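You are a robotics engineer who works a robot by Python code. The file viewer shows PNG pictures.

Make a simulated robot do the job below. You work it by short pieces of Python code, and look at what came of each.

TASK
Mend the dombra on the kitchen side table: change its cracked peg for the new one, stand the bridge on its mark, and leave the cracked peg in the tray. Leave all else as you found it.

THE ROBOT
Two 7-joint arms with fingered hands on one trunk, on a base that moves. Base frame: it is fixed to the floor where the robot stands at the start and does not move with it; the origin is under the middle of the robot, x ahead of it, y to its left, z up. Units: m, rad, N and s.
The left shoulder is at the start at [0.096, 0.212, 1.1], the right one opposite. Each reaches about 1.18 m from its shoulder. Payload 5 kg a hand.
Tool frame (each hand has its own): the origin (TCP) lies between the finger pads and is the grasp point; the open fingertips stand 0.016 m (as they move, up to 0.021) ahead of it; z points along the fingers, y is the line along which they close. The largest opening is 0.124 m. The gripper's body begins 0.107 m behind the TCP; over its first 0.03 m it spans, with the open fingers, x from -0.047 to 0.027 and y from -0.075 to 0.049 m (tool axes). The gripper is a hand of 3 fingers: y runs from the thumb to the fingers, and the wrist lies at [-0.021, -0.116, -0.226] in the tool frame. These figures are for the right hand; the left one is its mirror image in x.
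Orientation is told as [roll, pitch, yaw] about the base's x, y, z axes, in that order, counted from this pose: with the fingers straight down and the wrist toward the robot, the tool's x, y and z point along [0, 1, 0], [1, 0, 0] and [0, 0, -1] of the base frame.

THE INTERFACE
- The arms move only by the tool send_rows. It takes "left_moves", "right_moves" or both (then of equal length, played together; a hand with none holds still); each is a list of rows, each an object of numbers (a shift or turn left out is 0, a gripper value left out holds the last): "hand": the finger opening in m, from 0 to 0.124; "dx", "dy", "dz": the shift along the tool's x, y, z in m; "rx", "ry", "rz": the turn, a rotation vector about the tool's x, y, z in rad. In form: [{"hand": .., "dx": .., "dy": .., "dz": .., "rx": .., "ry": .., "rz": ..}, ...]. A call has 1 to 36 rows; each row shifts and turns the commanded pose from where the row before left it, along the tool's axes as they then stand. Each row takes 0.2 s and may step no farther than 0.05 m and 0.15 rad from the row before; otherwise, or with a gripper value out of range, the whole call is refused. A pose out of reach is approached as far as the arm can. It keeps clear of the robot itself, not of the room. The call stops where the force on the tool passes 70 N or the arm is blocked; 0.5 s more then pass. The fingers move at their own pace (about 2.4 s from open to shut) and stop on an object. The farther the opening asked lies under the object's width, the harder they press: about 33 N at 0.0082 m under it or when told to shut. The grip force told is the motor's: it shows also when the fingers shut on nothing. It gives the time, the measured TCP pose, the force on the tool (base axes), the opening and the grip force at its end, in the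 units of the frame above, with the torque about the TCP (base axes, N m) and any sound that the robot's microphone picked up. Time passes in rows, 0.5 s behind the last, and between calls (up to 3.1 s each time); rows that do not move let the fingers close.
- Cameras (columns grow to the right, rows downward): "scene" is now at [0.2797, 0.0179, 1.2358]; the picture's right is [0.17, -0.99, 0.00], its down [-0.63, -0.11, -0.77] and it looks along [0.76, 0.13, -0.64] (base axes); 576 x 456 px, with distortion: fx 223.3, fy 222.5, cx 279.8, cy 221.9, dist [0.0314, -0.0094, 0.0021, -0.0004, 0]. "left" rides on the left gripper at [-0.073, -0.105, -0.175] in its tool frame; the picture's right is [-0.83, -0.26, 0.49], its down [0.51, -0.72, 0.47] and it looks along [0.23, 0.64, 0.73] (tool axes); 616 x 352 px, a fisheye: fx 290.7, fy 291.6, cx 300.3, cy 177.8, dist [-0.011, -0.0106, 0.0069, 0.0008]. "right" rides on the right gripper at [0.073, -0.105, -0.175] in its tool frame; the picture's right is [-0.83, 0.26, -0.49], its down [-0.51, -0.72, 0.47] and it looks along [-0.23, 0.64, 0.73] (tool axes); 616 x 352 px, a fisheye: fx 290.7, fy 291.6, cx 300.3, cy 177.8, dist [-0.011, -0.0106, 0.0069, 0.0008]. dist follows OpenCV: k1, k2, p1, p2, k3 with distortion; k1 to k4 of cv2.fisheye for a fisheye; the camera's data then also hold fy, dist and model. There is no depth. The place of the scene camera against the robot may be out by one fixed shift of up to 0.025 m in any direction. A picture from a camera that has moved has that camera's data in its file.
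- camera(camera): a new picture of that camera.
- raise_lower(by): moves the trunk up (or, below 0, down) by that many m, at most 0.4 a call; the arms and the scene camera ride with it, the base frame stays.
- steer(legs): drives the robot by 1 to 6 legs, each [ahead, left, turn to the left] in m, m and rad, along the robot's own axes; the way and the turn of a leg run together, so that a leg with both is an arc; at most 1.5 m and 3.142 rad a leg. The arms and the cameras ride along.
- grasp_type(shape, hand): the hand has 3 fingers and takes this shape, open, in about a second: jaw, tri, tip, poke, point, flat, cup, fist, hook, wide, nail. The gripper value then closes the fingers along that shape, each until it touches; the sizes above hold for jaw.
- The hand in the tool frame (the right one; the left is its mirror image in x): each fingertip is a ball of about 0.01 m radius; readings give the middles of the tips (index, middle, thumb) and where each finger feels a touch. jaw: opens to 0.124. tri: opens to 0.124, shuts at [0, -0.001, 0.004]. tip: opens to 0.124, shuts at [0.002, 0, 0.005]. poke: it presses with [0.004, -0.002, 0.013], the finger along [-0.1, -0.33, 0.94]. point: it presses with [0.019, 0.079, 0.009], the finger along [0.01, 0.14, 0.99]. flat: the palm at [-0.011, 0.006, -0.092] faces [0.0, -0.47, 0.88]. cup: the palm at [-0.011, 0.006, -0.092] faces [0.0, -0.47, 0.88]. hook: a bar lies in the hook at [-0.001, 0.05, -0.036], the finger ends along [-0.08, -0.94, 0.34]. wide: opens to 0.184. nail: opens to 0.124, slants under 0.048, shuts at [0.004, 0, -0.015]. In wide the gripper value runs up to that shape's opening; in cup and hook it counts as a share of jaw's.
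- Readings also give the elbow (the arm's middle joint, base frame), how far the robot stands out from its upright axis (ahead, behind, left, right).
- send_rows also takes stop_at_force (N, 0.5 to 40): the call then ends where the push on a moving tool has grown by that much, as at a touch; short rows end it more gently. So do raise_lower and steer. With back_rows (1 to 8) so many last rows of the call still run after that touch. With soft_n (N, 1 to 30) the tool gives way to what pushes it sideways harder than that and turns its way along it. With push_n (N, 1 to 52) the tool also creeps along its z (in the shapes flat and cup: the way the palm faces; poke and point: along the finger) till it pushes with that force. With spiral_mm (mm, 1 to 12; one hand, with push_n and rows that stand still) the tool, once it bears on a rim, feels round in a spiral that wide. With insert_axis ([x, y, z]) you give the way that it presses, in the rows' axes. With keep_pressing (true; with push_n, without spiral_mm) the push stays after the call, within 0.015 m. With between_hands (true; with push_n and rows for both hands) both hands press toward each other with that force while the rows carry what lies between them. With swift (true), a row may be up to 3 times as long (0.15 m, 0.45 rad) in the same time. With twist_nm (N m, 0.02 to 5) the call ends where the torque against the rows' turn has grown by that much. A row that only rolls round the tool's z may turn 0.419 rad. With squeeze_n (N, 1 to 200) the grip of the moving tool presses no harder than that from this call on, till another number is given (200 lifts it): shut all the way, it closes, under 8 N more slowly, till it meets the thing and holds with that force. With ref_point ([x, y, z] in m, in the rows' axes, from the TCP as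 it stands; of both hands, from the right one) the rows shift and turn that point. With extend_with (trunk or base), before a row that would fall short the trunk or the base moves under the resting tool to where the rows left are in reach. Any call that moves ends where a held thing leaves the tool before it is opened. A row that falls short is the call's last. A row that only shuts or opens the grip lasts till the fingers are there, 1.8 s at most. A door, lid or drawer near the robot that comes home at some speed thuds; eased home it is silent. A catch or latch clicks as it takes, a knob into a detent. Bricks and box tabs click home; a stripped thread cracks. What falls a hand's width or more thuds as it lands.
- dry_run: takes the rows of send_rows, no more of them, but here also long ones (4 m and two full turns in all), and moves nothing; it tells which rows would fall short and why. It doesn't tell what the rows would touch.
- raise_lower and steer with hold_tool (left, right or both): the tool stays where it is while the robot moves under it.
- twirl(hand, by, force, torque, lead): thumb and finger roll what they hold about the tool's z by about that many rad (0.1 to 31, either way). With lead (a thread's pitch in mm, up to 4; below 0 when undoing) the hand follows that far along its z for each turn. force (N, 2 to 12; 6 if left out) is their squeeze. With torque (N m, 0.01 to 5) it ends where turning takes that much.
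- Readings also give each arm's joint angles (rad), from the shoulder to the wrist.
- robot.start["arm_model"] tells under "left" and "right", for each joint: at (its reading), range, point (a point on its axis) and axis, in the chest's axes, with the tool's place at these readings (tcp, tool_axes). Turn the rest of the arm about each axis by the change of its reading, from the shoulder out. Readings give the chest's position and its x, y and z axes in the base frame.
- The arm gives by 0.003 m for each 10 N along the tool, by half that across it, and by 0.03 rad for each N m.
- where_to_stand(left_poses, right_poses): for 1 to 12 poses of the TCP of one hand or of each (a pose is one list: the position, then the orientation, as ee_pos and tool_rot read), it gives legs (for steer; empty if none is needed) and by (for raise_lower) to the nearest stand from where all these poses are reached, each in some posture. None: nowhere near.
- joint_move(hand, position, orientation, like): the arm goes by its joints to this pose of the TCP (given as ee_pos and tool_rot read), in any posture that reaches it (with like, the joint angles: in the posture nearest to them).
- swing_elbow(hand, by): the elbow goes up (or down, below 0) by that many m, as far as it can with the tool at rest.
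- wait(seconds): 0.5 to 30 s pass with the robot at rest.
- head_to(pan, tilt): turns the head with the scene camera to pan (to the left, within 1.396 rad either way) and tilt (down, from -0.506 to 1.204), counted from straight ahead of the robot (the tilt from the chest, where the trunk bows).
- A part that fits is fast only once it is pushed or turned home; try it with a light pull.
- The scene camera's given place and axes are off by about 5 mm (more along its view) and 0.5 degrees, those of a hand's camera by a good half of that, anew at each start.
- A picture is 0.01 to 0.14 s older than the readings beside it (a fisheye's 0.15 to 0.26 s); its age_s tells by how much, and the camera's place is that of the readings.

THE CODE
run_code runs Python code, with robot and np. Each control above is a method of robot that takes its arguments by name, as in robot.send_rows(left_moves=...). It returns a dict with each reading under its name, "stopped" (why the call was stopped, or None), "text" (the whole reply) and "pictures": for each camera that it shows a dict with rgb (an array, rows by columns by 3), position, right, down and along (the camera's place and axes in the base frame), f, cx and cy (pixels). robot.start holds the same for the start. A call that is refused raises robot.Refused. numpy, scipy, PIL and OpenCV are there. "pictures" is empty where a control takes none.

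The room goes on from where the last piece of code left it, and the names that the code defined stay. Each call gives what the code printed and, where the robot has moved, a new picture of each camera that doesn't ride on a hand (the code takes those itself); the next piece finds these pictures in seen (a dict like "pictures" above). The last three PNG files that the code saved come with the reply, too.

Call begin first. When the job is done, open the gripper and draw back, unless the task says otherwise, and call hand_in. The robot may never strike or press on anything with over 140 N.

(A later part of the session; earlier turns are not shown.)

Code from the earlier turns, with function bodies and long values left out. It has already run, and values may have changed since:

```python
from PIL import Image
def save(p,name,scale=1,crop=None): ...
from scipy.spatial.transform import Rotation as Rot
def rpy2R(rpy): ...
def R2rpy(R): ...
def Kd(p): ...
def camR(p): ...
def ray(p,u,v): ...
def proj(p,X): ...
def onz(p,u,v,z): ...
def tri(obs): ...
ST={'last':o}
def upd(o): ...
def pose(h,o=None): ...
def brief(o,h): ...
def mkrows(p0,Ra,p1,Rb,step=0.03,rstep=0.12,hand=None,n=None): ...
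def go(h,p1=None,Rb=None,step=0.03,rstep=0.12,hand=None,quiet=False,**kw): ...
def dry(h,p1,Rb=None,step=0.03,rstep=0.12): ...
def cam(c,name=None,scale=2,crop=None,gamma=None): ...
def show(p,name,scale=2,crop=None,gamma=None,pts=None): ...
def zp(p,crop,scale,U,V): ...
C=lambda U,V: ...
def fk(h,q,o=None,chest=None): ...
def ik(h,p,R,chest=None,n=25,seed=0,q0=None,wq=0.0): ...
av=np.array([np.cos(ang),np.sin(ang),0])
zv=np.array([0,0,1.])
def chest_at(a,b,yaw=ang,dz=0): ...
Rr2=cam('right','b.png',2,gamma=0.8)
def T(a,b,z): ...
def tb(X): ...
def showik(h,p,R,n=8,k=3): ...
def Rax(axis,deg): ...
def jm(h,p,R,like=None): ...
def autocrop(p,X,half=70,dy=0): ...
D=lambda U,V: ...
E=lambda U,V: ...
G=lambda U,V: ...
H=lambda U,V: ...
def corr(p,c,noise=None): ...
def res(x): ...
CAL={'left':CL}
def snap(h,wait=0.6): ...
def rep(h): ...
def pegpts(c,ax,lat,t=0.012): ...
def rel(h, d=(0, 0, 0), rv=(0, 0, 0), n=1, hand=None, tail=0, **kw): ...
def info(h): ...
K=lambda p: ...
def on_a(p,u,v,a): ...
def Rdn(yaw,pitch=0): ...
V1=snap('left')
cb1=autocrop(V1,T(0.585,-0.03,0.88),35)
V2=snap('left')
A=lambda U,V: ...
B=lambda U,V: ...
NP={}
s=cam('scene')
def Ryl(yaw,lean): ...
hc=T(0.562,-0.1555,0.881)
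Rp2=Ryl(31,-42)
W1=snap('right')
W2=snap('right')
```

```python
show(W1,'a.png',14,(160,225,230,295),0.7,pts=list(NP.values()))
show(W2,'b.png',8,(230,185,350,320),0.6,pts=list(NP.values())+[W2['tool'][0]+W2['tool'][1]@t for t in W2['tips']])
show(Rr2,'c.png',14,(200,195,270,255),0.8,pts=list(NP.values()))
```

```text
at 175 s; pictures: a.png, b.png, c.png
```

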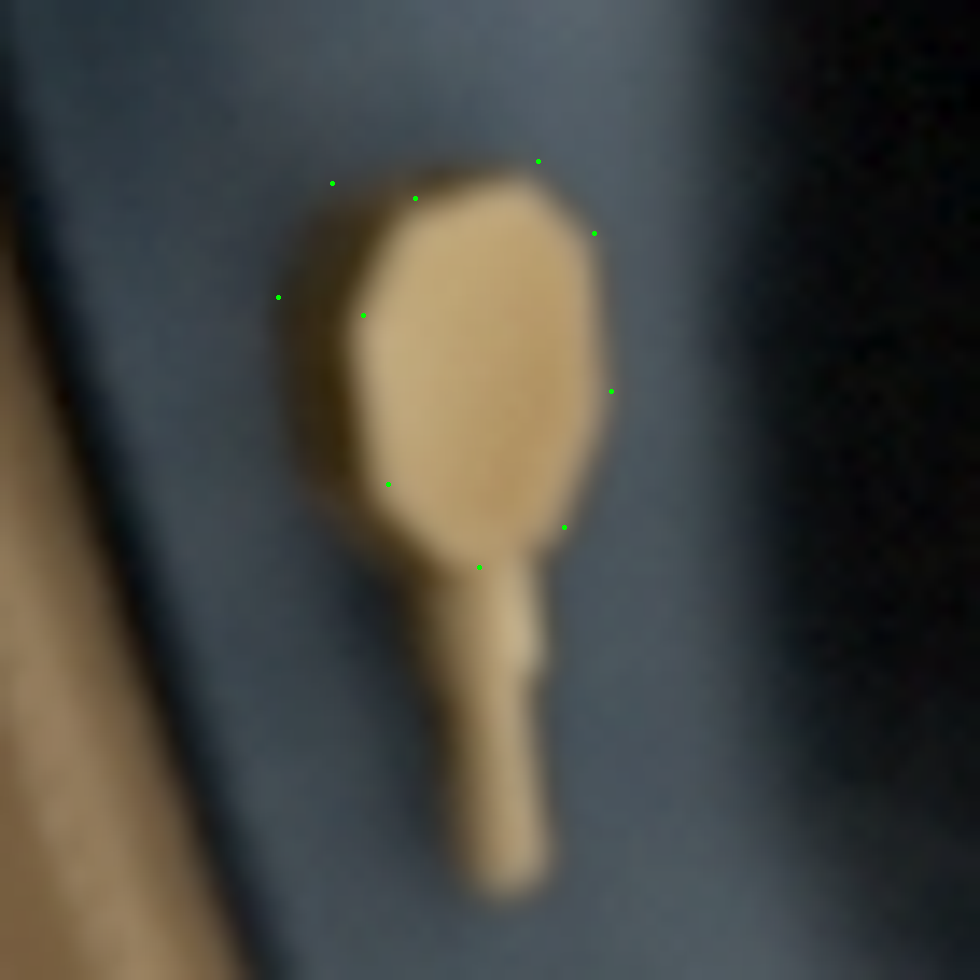

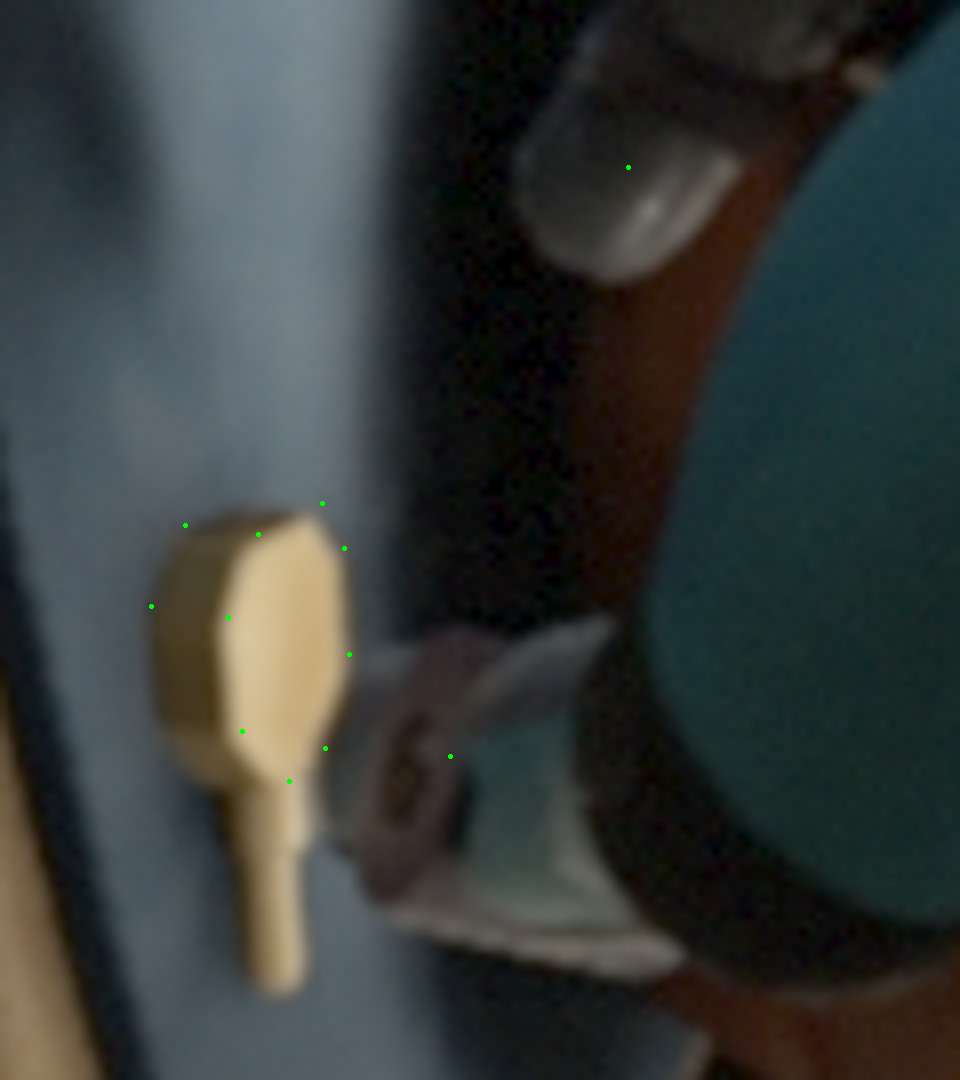

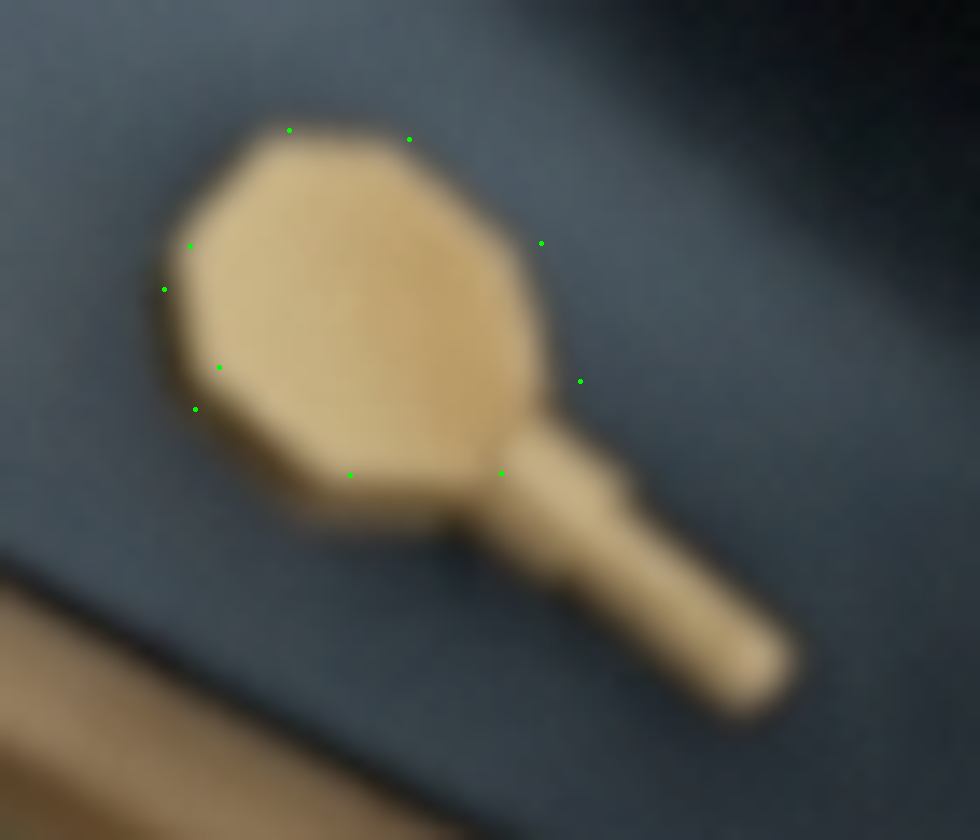

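```python
CAL['right']=np.array([0.0013,-0.0013,0,0,0,0])
Rp2=Ryl(32,-42)
tg=T(0.5623,-0.1558,0.882)-0.0044*Rp2[:,2]
go('right',tg-0.02*Rp2[:,2]+0.004*zv,Rp2,step=0.012,stop_at_force=3,quiet=True);info('right')
go('right',tg+0.006*zv,Rp2,step=0.005,stop_at_force=2.5,quiet=True);info('right')
W3=snap('right');info('right');print('target',tb(tg))
show(W3,'a.png',8,(250,185,370,320),0.6,pts=list(NP.values())+[W3['tool'][0]+W3['tool'][1]@t for t in W3['tips']])
```

```text
right tb [ 0.5544 -0.1435  0.9035] F(tb) [ 0.  -0.9 -0.2] T(tb) [-0.032 -0.    -0.02 ] w 0.0424 gf 0.0 axes [[-0.392, 0.631, -0.67], [0.851, 0.526, -0.003], [0.35, -0.571, -0.742]]
   tips [[0.0006, 0.0325, 0.0052], [-0.0123, -0.0029, -0.0568], [0.0003, -0.0339, 0.0036]] stop None []
right tb [ 0.5608 -0.1525  0.8926] F(tb) [-0.1 -0.1  0.1] T(tb) [ 0.035  0.041 -0.01 ] w 0.0424 gf 0.0 axes [[-0.399, 0.628, -0.668], [0.845, 0.534, -0.002], [0.356, -0.566, -0.744]]
   tips [[0.0006, 0.0325, 0.0052], [-0.0123, -0.0029, -0.0568], [0.0003, -0.0339, 0.0036]] stop None []
right tb [ 0.5607 -0.1523  0.8927] F(tb) [-0.3  0.4  0.6] T(tb) [ 0.01  -0.035  0.01 ] w 0.0424 gf 0.1 axes [[-0.398, 0.628, -0.668], [0.845, 0.534, -0.001], [0.356, -0.565, -0.744]]
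   tips [[0.0006, 0.0325, 0.0052], [-0.0123, -0.0029, -0.0568], [0.0003, -0.0339, 0.0036]] stop None ['left_mean force: [-0.09, -0.05, 0.2]', 'right_mean force: [0.15, -0.07, 0.05]']
target [ 0.5607 -0.1533  0.8853]
at 179 s; pictures: scene, a.png
```

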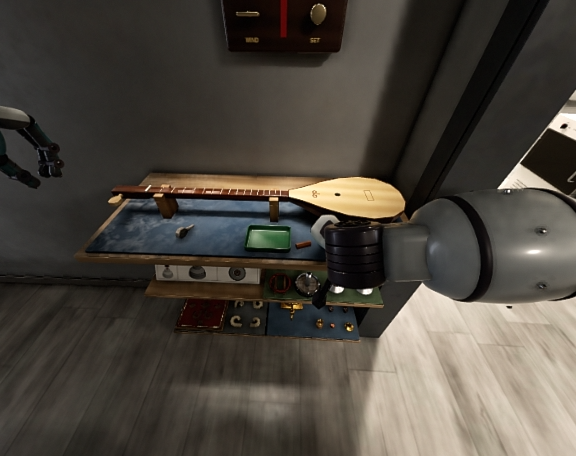

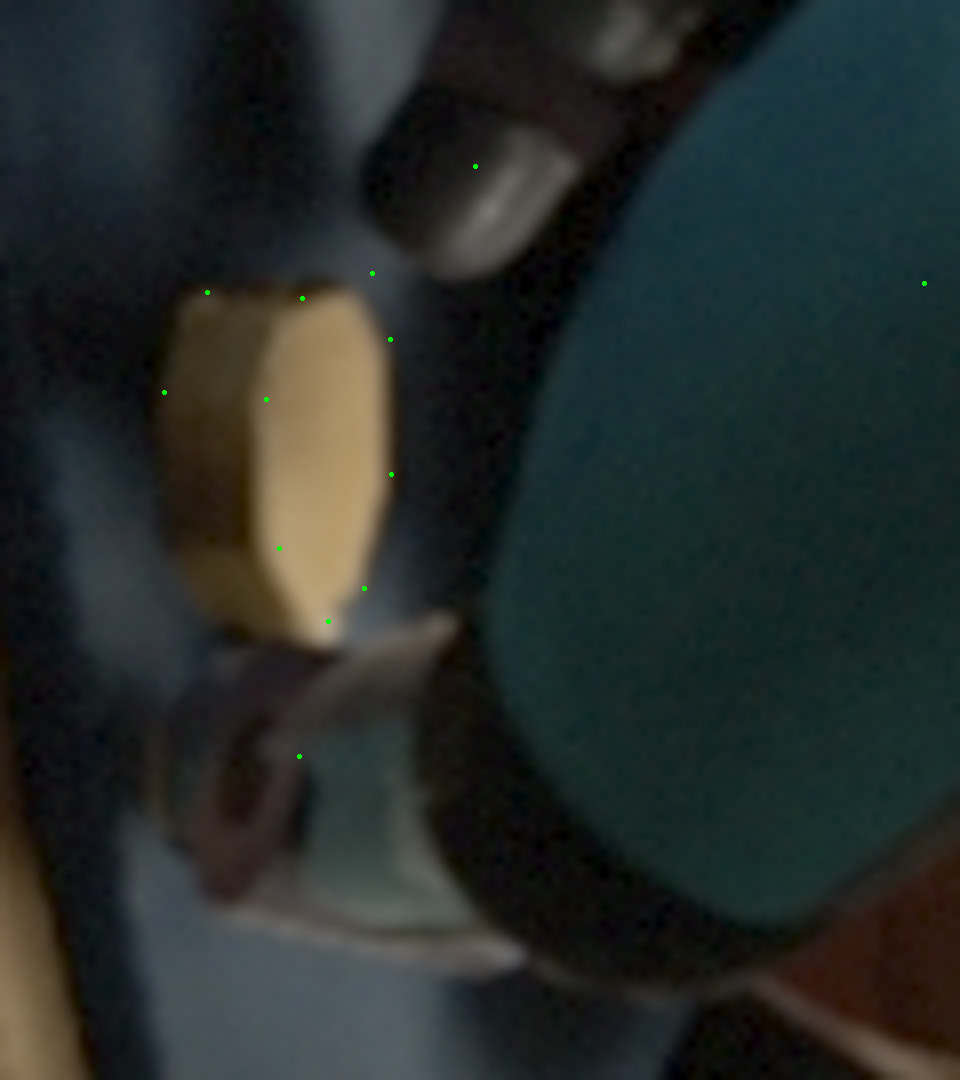

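```python
rel('right',(0,-0.0005,-0.011),n=14,stop_at_force=1.5);info('right')
upd(robot.wait(seconds=0.5));info('right')
```

```text
right tb [ 0.5619 -0.1526  0.8884] F(tb) [ 0.4 -0.3  0.5] T(tb) [ 0.025 -0.051  0.01 ] w 0.0424 gf 0.0 axes [[-0.398, 0.628, -0.668], [0.845, 0.534, -0.001], [0.356, -0.565, -0.744]]
   tips [[0.0006, 0.0325, 0.0052], [-0.0123, -0.0029, -0.0568], [0.0003, -0.0339, 0.0036]] stop stopped in row 8 (right hand): the force on the tool changed by as much as was asked; the commanded pose now lies on the row's line, as far along as the tool got ['right_touch: [[0.0047, 0.0361, 0.0173], -, -]', "stopped in row 8 (right hand): the force on the tool changed by as much as was asked; the commanded pose now lies on the row's line, as far along as the tool got"]
right tb [ 0.5618 -0.1527  0.8884] F(tb) [ 0.2 -0.4  1.1] T(tb) [-0.044 -0.006  0.   ] w 0.0428 gf 0.1 axes [[-0.398, 0.628, -0.668], [0.845, 0.534, -0.001], [0.356, -0.565, -0.744]]
   tips [[0.0006, 0.0325, 0.0052], [-0.0123, -0.0029, -0.0568], [0.0003, -0.0339, 0.0036]] stop None ['left_mean force: [-0.27, -0.14, 0.36]', 'right_mean force: [0.13, 0.05, 0.25]']
at 182 s; pictures: scene
```

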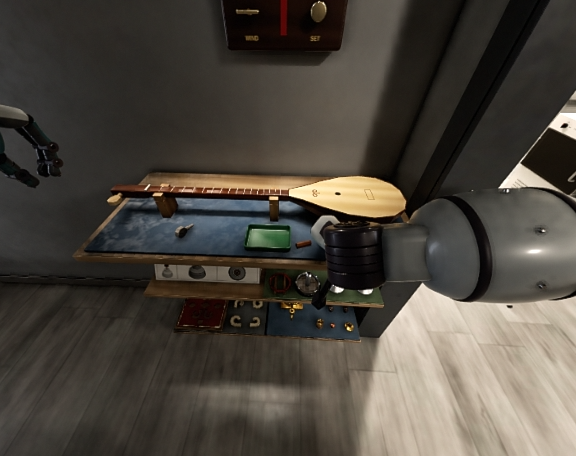

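```python
rel('right',(0,0,0.006),n=2)
go('right',tg-0.085*Rp2[:,2]+0.01*zv,Rp2,step=0.015,quiet=True);info('right')
upd(robot.grasp_type(shape='nail',hand='right'))
ims_=[]
for w in (0.06,0.044,0.03,0.012):
    upd(robot.send_rows(right_moves=[{'hand':w}]));p=snap('right',0.8);print(w,ST['last']['right_width'],p['tips'].tolist())
    show(p,'t.png',4,(250,110,390,320),0.55,pts=[p['tool'][0]+p['tool'][1]@t for t in p['tips']]);ims_.append(Image.open('t.png').copy())
W=Image.new('RGB',(560*4,840));[W.paste(im,(560*i,0)) for i,im in enumerate(ims_)];W.save('a.png')
import os;os.remove('t.png')
```

```text
right tb [ 0.5302 -0.1042  0.9599] F(tb) [-0.7 -0.7 -0.1] T(tb) [-0.041  0.035 -0.05 ] w 0.043 gf 0.0 axes [[-0.392, 0.631, -0.67], [0.849, 0.529, 0.002], [0.356, -0.568, -0.742]]
   tips [[0.0006, 0.0333, 0.0055], [-0.0123, -0.0029, -0.0568], [0.0003, -0.0339, 0.0036]] stop None []
0.06 0.0605 [[0.0012, 0.0397, -0.0053], [-0.0123, -0.0029, -0.0568], [0.0012, -0.0412, -0.0065]]
0.044 0.043 [[0.0039, 0.0324, -0.0146], [-0.0123, -0.0029, -0.0568], [0.0017, -0.0335, -0.0162]]
0.03 0.0301 [[0.0038, 0.0249, -0.0148], [-0.0127, -0.0036, -0.0574], [0.003, -0.0263, -0.0155]]
0.012 0.0118 [[0.0057, 0.0161, -0.0144], [-0.0128, -0.004, -0.0565], [0.0037, -0.0164, -0.0173]]
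at 194 s; pictures: scene
```

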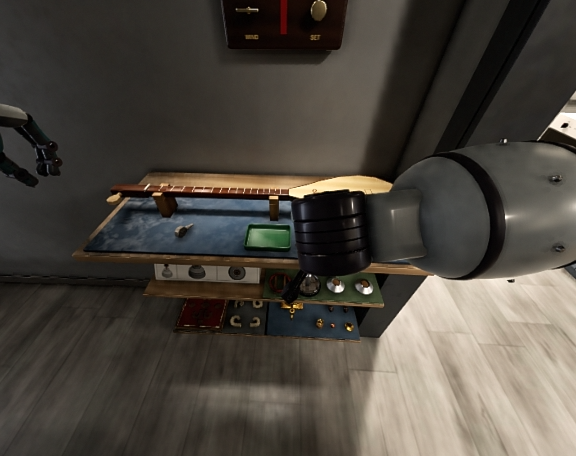

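View /workdir/runs/start0/a.png

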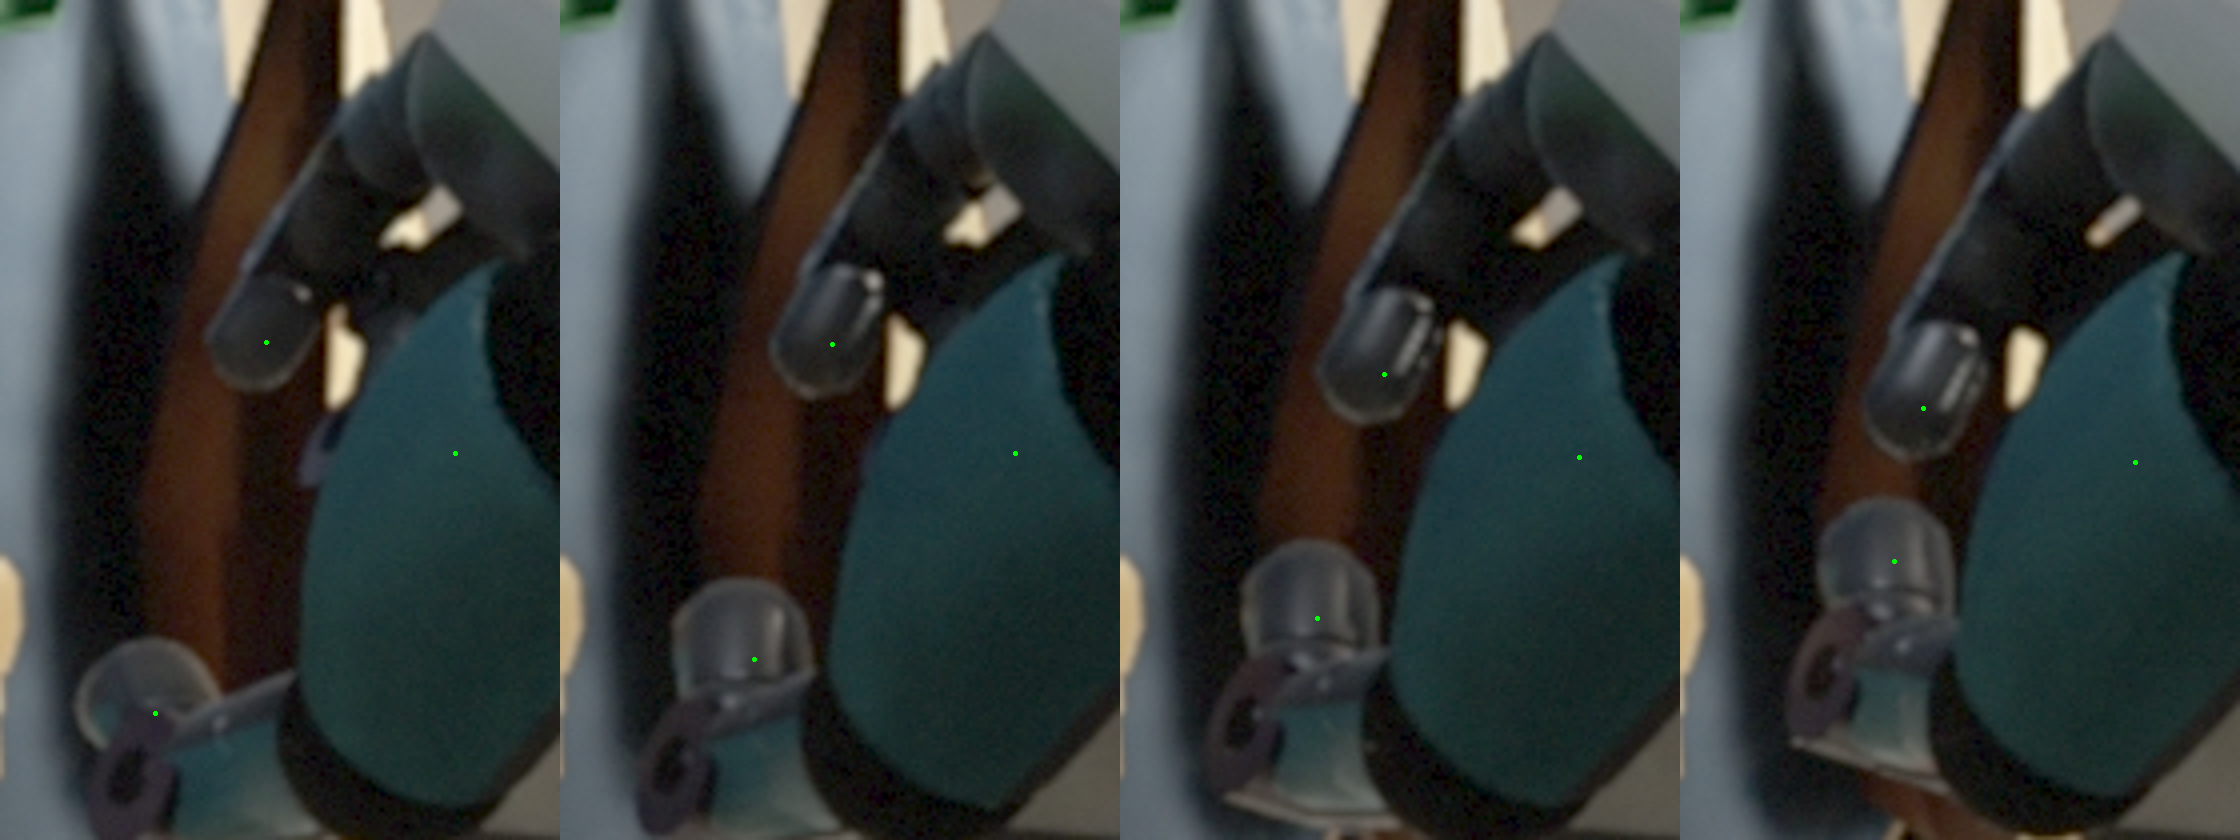

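```python
upd(robot.send_rows(right_moves=[{'hand':0.043}]));upd(robot.wait(seconds=0.5))
noff=np.array([0.0034,-0.0007,-0.015])
Rp2=Ryl(32,-42)
tg=T(0.5623,-0.1558,0.882)-Rp2@noff
go('right',tg-0.03*Rp2[:,2]+0.004*zv,Rp2,step=0.012,stop_at_force=2.5,quiet=True);info('right')
o=go('right',tg+0.007*zv,Rp2,step=0.004,stop_at_force=2,quiet=True);info('right')
W4=snap('right');info('right');print('target',tb(tg))
show(W4,'a.png',5,(240,110,420,320),0.55,pts=list(NP.values())+[W4['tool'][0]+W4['tool'][1]@t for t in W4['tips']])
```

```text
right tb [ 0.5576 -0.1481  0.9005] F(tb) [-0.4 -0.2  0.4] T(tb) [0.022 0.003 0.01 ] w 0.0426 gf 0.0 axes [[-0.395, 0.632, -0.667], [0.849, 0.529, -0.002], [0.352, -0.567, -0.745]]
   tips [[0.0044, 0.0323, -0.0142], [-0.0128, -0.004, -0.0565], [0.0025, -0.0318, -0.016]] stop None []
right tb [ 0.5696 -0.1666  0.8782] F(tb) [-0.   0.9 -0.4] T(tb) [-0.022 -0.003  0.03 ] w 0.0426 gf 0.0 axes [[-0.393, 0.631, -0.669], [0.849, 0.529, 0.001], [0.355, -0.567, -0.743]]
   tips [[0.0044, 0.0323, -0.0142], [-0.0128, -0.004, -0.0565], [0.0025, -0.0318, -0.016]] stop None []
right tb [ 0.5694 -0.1664  0.8778] F(tb) [-0.2  0.7  0. ] T(tb) [-0.032 -0.     0.   ] w 0.0426 gf 0.0 axes [[-0.393, 0.631, -0.669], [0.849, 0.529, 0.001], [0.355, -0.567, -0.743]]
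   tips [[0.0044, 0.0323, -0.0142], [-0.0128, -0.004, -0.0565], [0.0025, -0.0318, -0.016]] stop None ['left_mean force: [-0.06, -0.39, -0.09]', 'right_mean force: [-0.25, -0.06, -0.07]']
target [ 0.5696 -0.1661  0.8731]
at 202 s; pictures: scene, a.png
```

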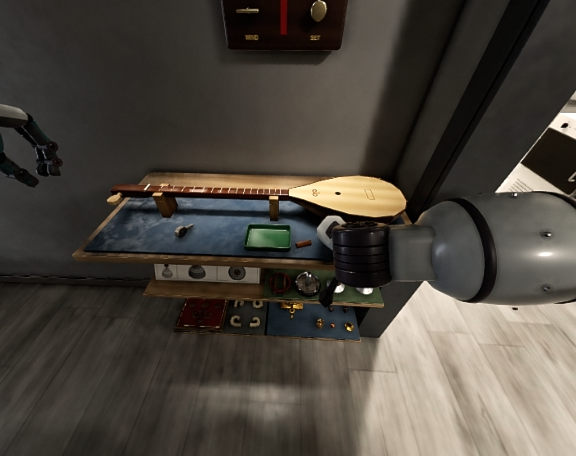

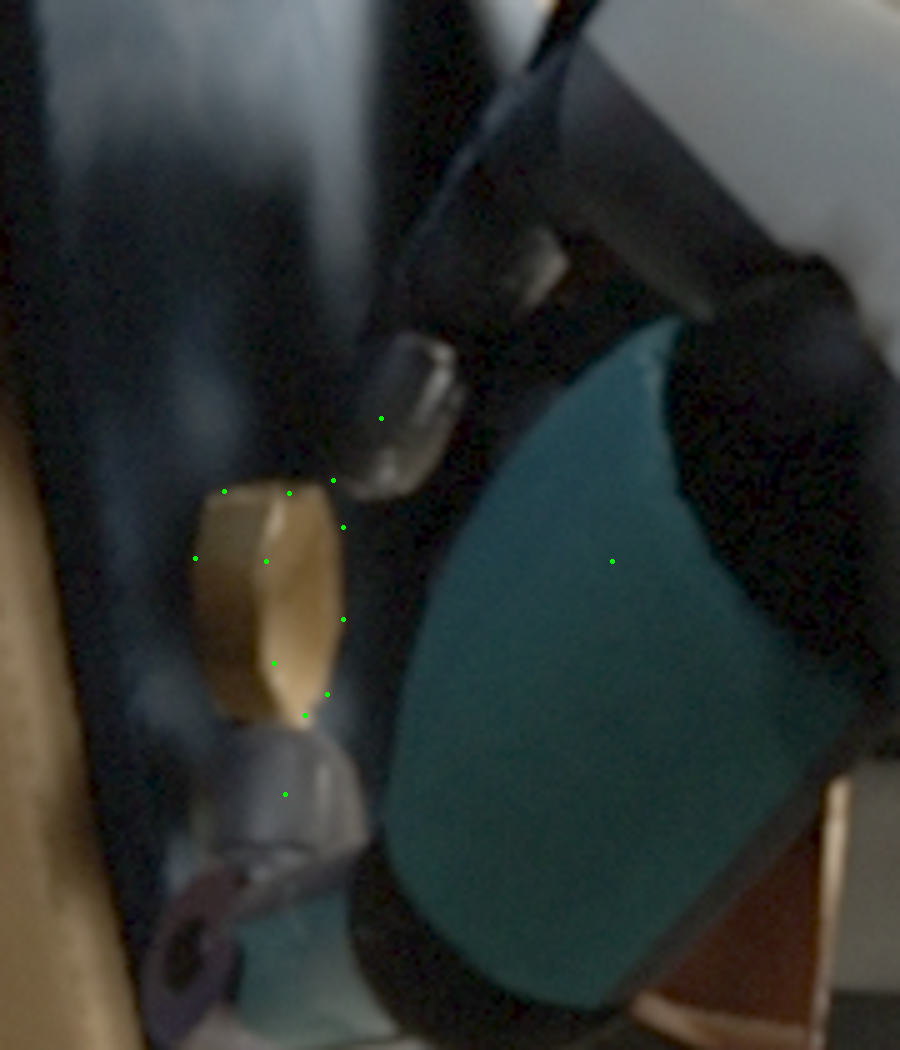

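```python
rel('right',(0,0,-0.009),n=12,stop_at_force=1.8);info('right')
o=ST['last'];p,R=pose('right');print([tb(p+R@np.array(t)) for t in o['right_fingertips']])
```

```text
right tb [ 0.5701 -0.1664  0.8745] F(tb) [-0.2  0.4  0.7] T(tb) [0.013 0.006 0.01 ] w 0.0425 gf 0.0 axes [[-0.394, 0.631, -0.668], [0.849, 0.529, 0.0], [0.354, -0.567, -0.744]]
   tips [[0.003, 0.0325, -0.014], [-0.0128, -0.004, -0.0565], [0.0025, -0.0318, -0.016]] stop stopped in row 9 (right hand): the force on the tool changed by as much as was asked; the commanded pose now lies on the row's line, as far along as the tool got ['right_touch: [[0.0071, 0.0267, -0.004], -, -]', "stopped in row 9 (right hand): the force on the tool changed by as much as was asked; the commanded pose now lies on the row's line, as far along as the tool got"]
[array([ 0.5915, -0.1394,  0.8829]), array([ 0.5517, -0.1446,  0.9251]), array([ 0.5365, -0.1726,  0.8847])]
at 204 s; pictures: scene
```

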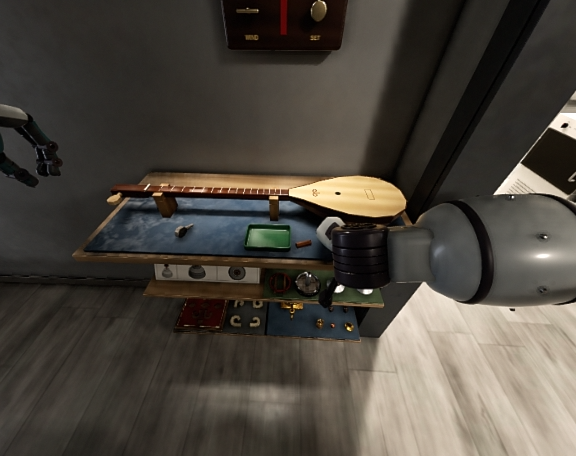

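```python
p,R=pose('right');yh=tb(R[:,1]);axl=np.cross(yh,[0,0,1.]) # rotating + about this raises the index side
rel('right',(-0.0012,0,-0.0015),rv=axl*np.radians(1.5),n=3,tail=2);info('right')
upd(robot.send_rows(right_moves=[{'hand':0.0},{},{},{},{},{}],squeeze_n=6));info('right')
W5=snap('right');info('right')
o=ST['last'];p,R=pose('right');print([tb(p+R@np.array(t)) for t in o['right_fingertips']])
show(W5,'a.png',5,(240,110,420,320),0.55,pts=list(NP.values())+[W5['tool'][0]+W5['tool'][1]@t for t in W5['tips']])
```

```text
right tb [ 0.5685 -0.1677  0.874 ] F(tb) [0.3 0.  3.2] T(tb) [0.031 0.063 0.03 ] w 0.0433 gf 0.0 axes [[-0.377, 0.64, -0.67], [0.85, 0.526, 0.024], [0.367, -0.56, -0.742]]
   tips [[0.004, 0.0326, -0.0142], [-0.0128, -0.004, -0.0565], [0.0018, -0.0318, -0.0175]] stop None ['left_mean force: [0.12, 0.05, 0.16]', 'right_mean force: [0.68, 0.29, 2.49]', 'right_touch: [[0.008, 0.0269, -0.0038], -, [0.0099, -0.0256, -0.0068]]']
right tb [ 0.5682 -0.1676  0.8743] F(tb) [ 0.1 -0.1  3.5] T(tb) [0.041 0.06  0.02 ] w 0.0264 gf 5.8 axes [[-0.376, 0.64, -0.67], [0.849, 0.527, 0.027], [0.371, -0.559, -0.742]]
   tips [[0.0054, 0.022, -0.0152], [-0.0131, -0.005, -0.0647], [0.0028, -0.0239, -0.0175]] stop None ['left_mean force: [0.06, -0.03, 0.01]', 'right_mean force: [0.99, 0.42, 4.08]', 'right_touch: [[0.0072, 0.0165, -0.012], -, [0.0039, -0.0156, -0.0137]]']
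right tb [ 0.5681 -0.1676  0.8743] F(tb) [ 0.4 -0.1  3.1] T(tb) [ 0.044  0.038 -0.02 ] w 0.0263 gf 5.8 axes [[-0.377, 0.639, -0.67], [0.849, 0.528, 0.027], [0.371, -0.559, -0.742]]
   tips [[0.0036, 0.0226, -0.0143], [-0.0128, -0.0042, -0.0695], [0.0028, -0.0239, -0.0175]] stop None ['left_mean force: [0.02, -0.01, 0.03]', 'right_mean force: [0.28, -0.62, 4.28]', 'right_touch: [[0.0067, 0.0162, -0.0122], -, [0.0039, -0.0163, -0.0145]]']
[array([ 0.5806, -0.1453,  0.8831]), array([ 0.5436, -0.1391,  0.9343]), array([ 0.5403, -0.1686,  0.8848])]
at 208 s; pictures: scene, a.png
```

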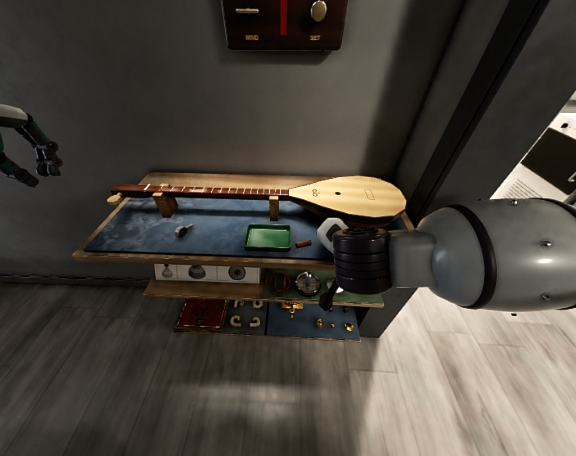

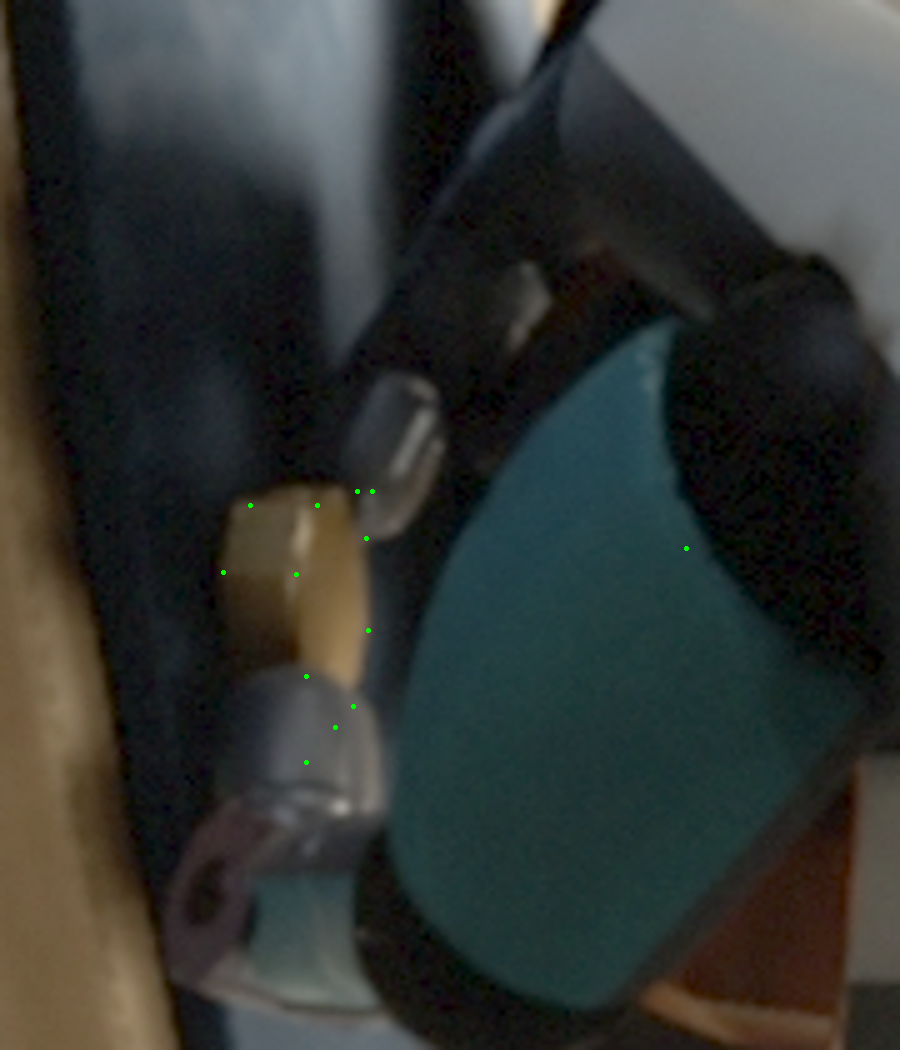

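```python
rel('right',(0,0,0.014),n=4);info('right')
W6=snap('right');info('right')
show(W6,'a.png',5,(240,110,420,320),0.55,pts=list(NP.values())+[W6['tool'][0]+W6['tool'][1]@t for t in W6['tips']])
```

```text
right tb [ 0.5679 -0.1663  0.8864] F(tb) [0.5 0.  0. ] T(tb) [-0.009  0.003  0.   ] w 0.0264 gf 3.4 axes [[-0.376, 0.638, -0.672], [0.849, 0.527, 0.025], [0.37, -0.561, -0.74]]
   tips [[0.0036, 0.0226, -0.0143], [-0.0138, -0.0038, -0.0644], [0.0027, -0.0247, -0.0163]] stop None ['right_touch: [[0.0047, 0.0153, -0.0147], -, [0.0028, -0.0164, -0.0156]]']
right tb [ 0.5681 -0.1664  0.8864] F(tb) [0.4 0.2 0.9] T(tb) [-0.016  0.016 -0.02 ] w 0.0264 gf 3.0 axes [[-0.376, 0.638, -0.672], [0.849, 0.527, 0.025], [0.37, -0.561, -0.74]]
   tips [[0.0036, 0.0226, -0.0143], [-0.0138, -0.0038, -0.0644], [0.0027, -0.0247, -0.0163]] stop None ['left_mean force: [0.3, 0.15, -0.24]', 'right_mean force: [0.12, 0.12, 0.29]', 'right_touch: [[0.0038, 0.0151, -0.0157], -, [0.0032, -0.0164, -0.0158]]']
at 210 s; pictures: scene, a.png
```

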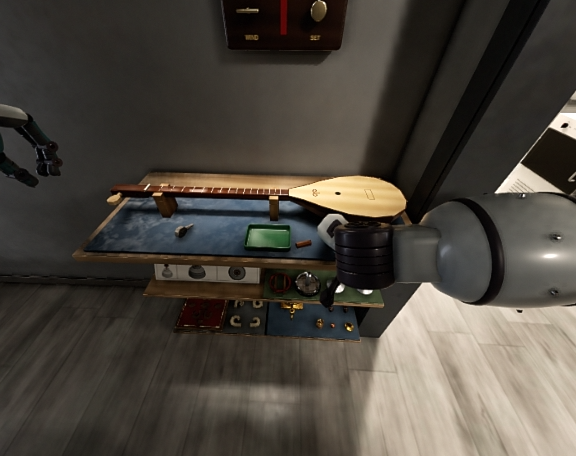

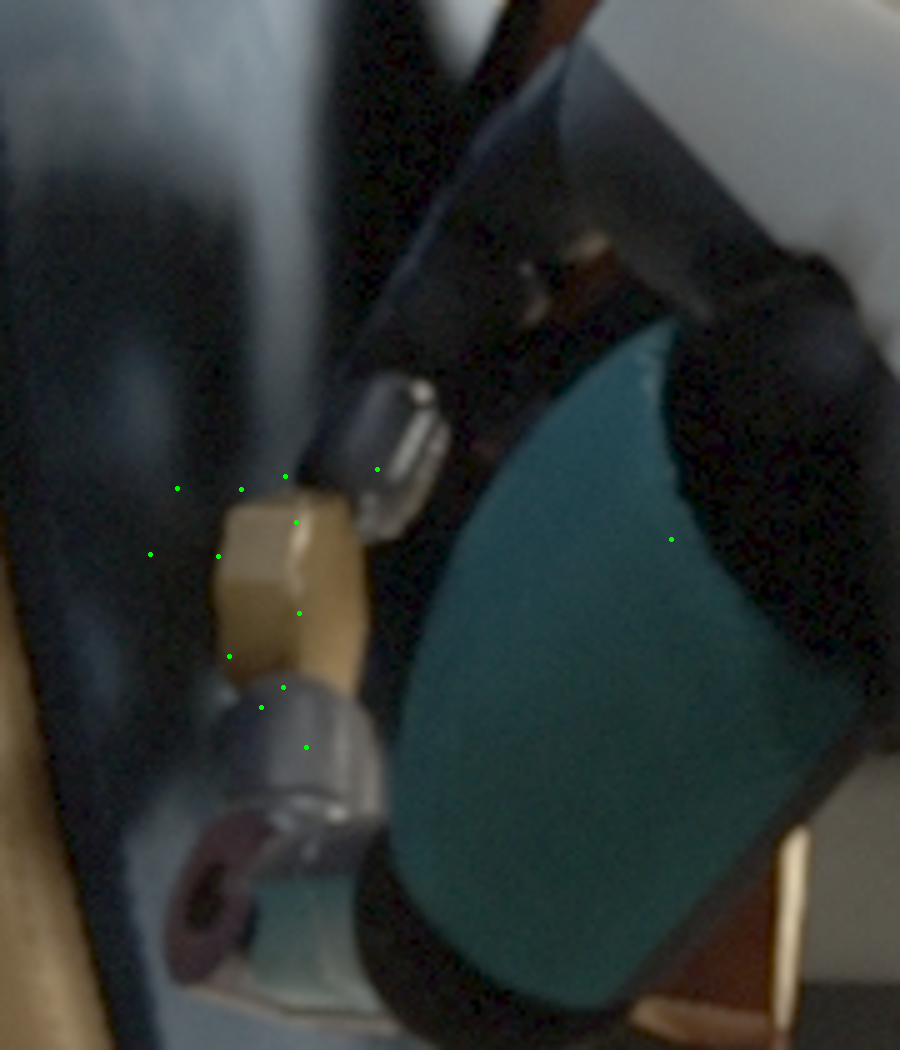

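```python
go('left',T(0.50,0.70,1.10),Rdn(-20),quiet=True)
p,R=pose('right'); Rhold=R.copy(); cen=p+R@np.array([0.0032,-0.001,-0.0153]); print(tb(cen))
coff=np.array([0.0032,-0.001,-0.0153])
def goc(h,c,R,off,**kw): return go(h,c-R@off,R,**kw)
goc('right',T(0.56,-0.125,0.93),Rhold,coff,step=0.008,quiet=True);info('right')
Rput=Rax(zv,102.4)@Rhold
dry('right',T(0.575,0.20,0.935)-Rax(zv,50)@Rhold@coff,Rax(zv,50)@Rhold)
goc('right',T(0.565,0.02,0.935),Rax(zv,15)@Rhold,coff,step=0.015,quiet=True);info('right')
goc('right',T(0.575,0.20,0.94),Rax(zv,55)@Rhold,coff,step=0.015,rstep=0.06,quiet=True);info('right')
print(ST['last']['right_joint angles'],tb(ST['last']['right_elbow']))
dry('right',T(0.585,0.42,0.94)-Rput@coff,Rput)
upd(robot.head_to(pan=0.4,tilt=0.65))
```

```text
[ 0.56   -0.1561  0.8959]
right tb [ 0.5695 -0.135   0.9209] F(tb) [ 0.5 -0.3  0.1] T(tb) [ 0.028 -0.009  0.01 ] w 0.0259 gf 2.9 axes [[-0.376, 0.639, -0.67], [0.849, 0.527, 0.026], [0.37, -0.56, -0.742]]
   tips [[0.0039, 0.023, -0.0146], [-0.0127, -0.0048, -0.064], [0.0025, -0.0247, -0.0174]] stop None ['right_touch: [[0.0047, 0.0151, -0.0139], -, [0.0031, -0.0158, -0.0156]]']
every row is in reach
right fingertips at the last pose, as now bent (base frame): [[0.478, 0.393, 0.934], [0.462, 0.362, 0.982], [0.485, 0.346, 0.936]]
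right tb [0.5735 0.013  0.9256] F(tb) [-1.1 -0.1 -0.5] T(tb) [-0.025 -0.013 -0.02 ] w 0.0259 gf 3.0 axes [[-0.53, 0.521, -0.67], [0.685, 0.728, 0.024], [0.5, -0.446, -0.742]]
   tips [[0.0039, 0.023, -0.0146], [-0.0127, -0.0048, -0.064], [0.0025, -0.0247, -0.0174]] stop None ['right_touch: [[0.0043, 0.0155, -0.0146], -, [0.0029, -0.0157, -0.0161]]']
right tb [0.5872 0.2011 0.9309] F(tb) [-0.4  0.7 -0.6] T(tb) [-0.041  0.003 -0.01 ] w 0.0259 gf 3.4 axes [[-0.737, 0.056, -0.673], [0.055, 0.998, 0.023], [0.673, -0.02, -0.739]]
   tips [[0.0039, 0.023, -0.0146], [-0.0127, -0.0048, -0.064], [0.0025, -0.0247, -0.0174]] stop None ['right_touch: [[0.0037, 0.0155, -0.0142], -, [0.0033, -0.0165, -0.016]]']
[2.108, 0.356, -1.766, 2.04, 0.562, -0.92, 0.33] [ 0.4615 -0.3492  1.1902]
every row is in reach
right fingertips at the last pose, as now bent (base frame): [[0.403, 0.592, 0.939], [0.418, 0.561, 0.987], [0.445, 0.569, 0.941]]
at 220 s; pictures: scene
```

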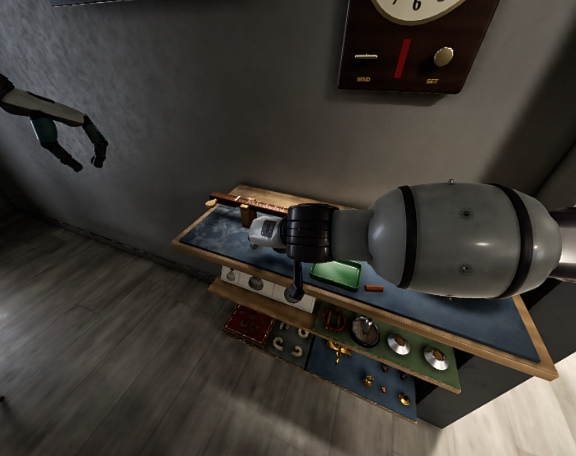

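```python
goc('right',T(0.58,0.425,0.94),Rput,coff,step=0.015,rstep=0.06,quiet=True);info('right')
W7=snap('right');show(W7,'a.png',2,None,0.7)
goc('right',T(0.582,0.425,0.897),Rput,coff,step=0.008,stop_at_force=2.5,quiet=True);info('right')
rel('right',(0,0,-0.016),n=16,stop_at_force=1.8);info('right')
p,R=pose('right');print(tb(p+R@coff));print(ST['last']['right_joint angles'],tb(ST['last']['right_elbow']))
```

```text
right tb [0.5881 0.4343 0.9321] F(tb) [ 0.3 -0.2 -0.1] T(tb) [ 0.013 -0.025 -0.01 ] w 0.0266 gf 2.8 axes [[-0.544, -0.504, -0.67], [-0.695, 0.719, 0.024], [0.47, 0.479, -0.742]]
   tips [[0.0046, 0.0214, -0.0148], [-0.0127, -0.0048, -0.064], [0.0025, -0.0247, -0.0174]] stop None ['right_touch: [[0.0041, 0.0153, -0.0143], -, [0.0035, -0.0162, -0.0158]]']
right tb [0.5905 0.4349 0.8872] F(tb) [-0.6 -1.  -0.3] T(tb) [ 0.016 -0.016 -0.04 ] w 0.0266 gf 3.0 axes [[-0.54, -0.507, -0.672], [-0.701, 0.713, 0.026], [0.466, 0.485, -0.74]]
   tips [[0.0046, 0.0214, -0.0148], [-0.0127, -0.0048, -0.064], [0.0025, -0.0247, -0.0174]] stop None ['right_touch: [[0.0035, 0.0144, -0.0152], -, [0.0031, -0.0163, -0.0161]]']
right tb [0.5893 0.4353 0.8756] F(tb) [-0.4  0.4  2.1] T(tb) [-0.038  0.013  0.01 ] w 0.0259 gf 3.1 axes [[-0.54, -0.507, -0.672], [-0.701, 0.713, 0.026], [0.466, 0.485, -0.74]]
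   tips [[0.0036, 0.0223, -0.014], [-0.0127, -0.0048, -0.064], [0.0025, -0.0247, -0.0174]] stop stopped in row 12 (right hand): the force on the tool changed by as much as was asked; the commanded pose now lies on the row's line, as far along as the tool got ['right_touch: [[0.0053, 0.015, -0.0135], -, [0.0047, -0.0152, -0.0131]]', "stopped in row 12 (right hand): the force on the tool changed by as much as was asked; the commanded pose now lies on the row's line, as far along as the tool got"]
[0.5811 0.4255 0.8847]
[2.37, -0.176, -2.218, 1.389, 0.298, 0.246, 0.592] [ 0.4571 -0.1032  1.2908]
at 229 s; pictures: scene, a.png
```

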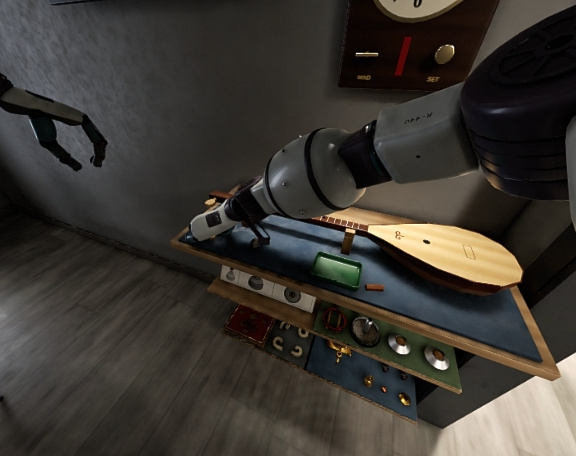

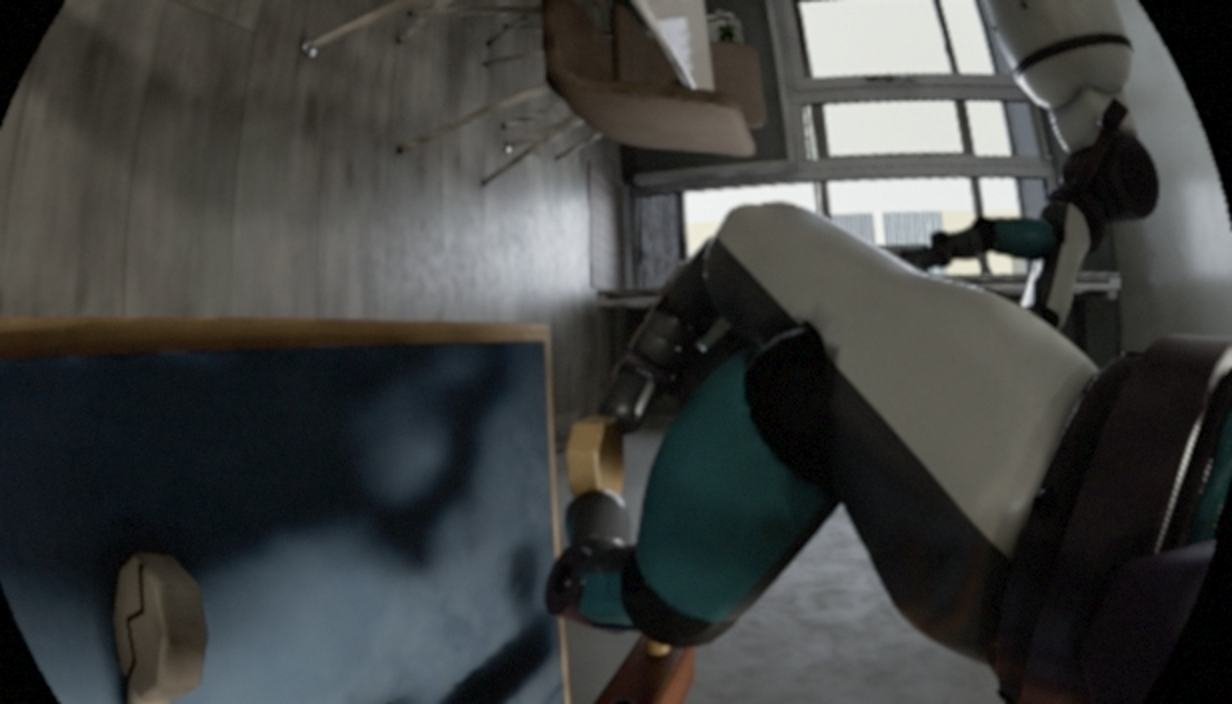

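```python
rel('right',(0,0,0.0005),n=1)
upd(robot.send_rows(right_moves=[{'hand':0.043},{},{}]))
rel('right',(0,0,0.035),n=5);info('right')
Rv=Rdn(90)
dry('right',T(0.575,0.425,0.93)-Rv@noff,Rv)
goc('right',T(0.57,0.425,0.93),Rv,noff,step=0.01,rstep=0.06,stop_at_force=4,quiet=True);info('right')
print(ST['last']['right_joint angles'],tb(ST['last']['right_elbow']))
W8=snap('right');show(W8,'a.png',2,None,0.6)
```

```text
right tb [0.5887 0.4352 0.9092] F(tb) [-0.7  0.3  0.1] T(tb) [-0.003 -0.041  0.01 ] w 0.0432 gf 0.0 axes [[-0.54, -0.507, -0.672], [-0.701, 0.713, 0.026], [0.466, 0.485, -0.74]]
   tips [[0.0041, 0.0325, -0.0138], [-0.013, -0.0037, -0.0571], [0.0032, -0.0322, -0.0155]] stop None []
every row is in reach
right fingertips at the last pose, as now bent (base frame): [[0.402, 0.615, 0.93], [0.429, 0.587, 0.973], [0.423, 0.554, 0.932]]
right tb [0.5746 0.4259 0.9155] F(tb) [-0.1  0.1  0.2] T(tb) [-0.006  0.044  0.01 ] w 0.0431 gf 0.0 axes [[-1.0, 0.002, -0.001], [0.002, 1.0, 0.004], [0.001, 0.004, -1.0]]
   tips [[0.0041, 0.0325, -0.0138], [-0.013, -0.0037, -0.0571], [0.0032, -0.0322, -0.0155]] stop None []
[2.571, -0.347, -2.335, 1.236, -0.084, 0.466, 2.206] [ 0.4062 -0.0254  1.3603]
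at 238 s; pictures: scene, a.png
```

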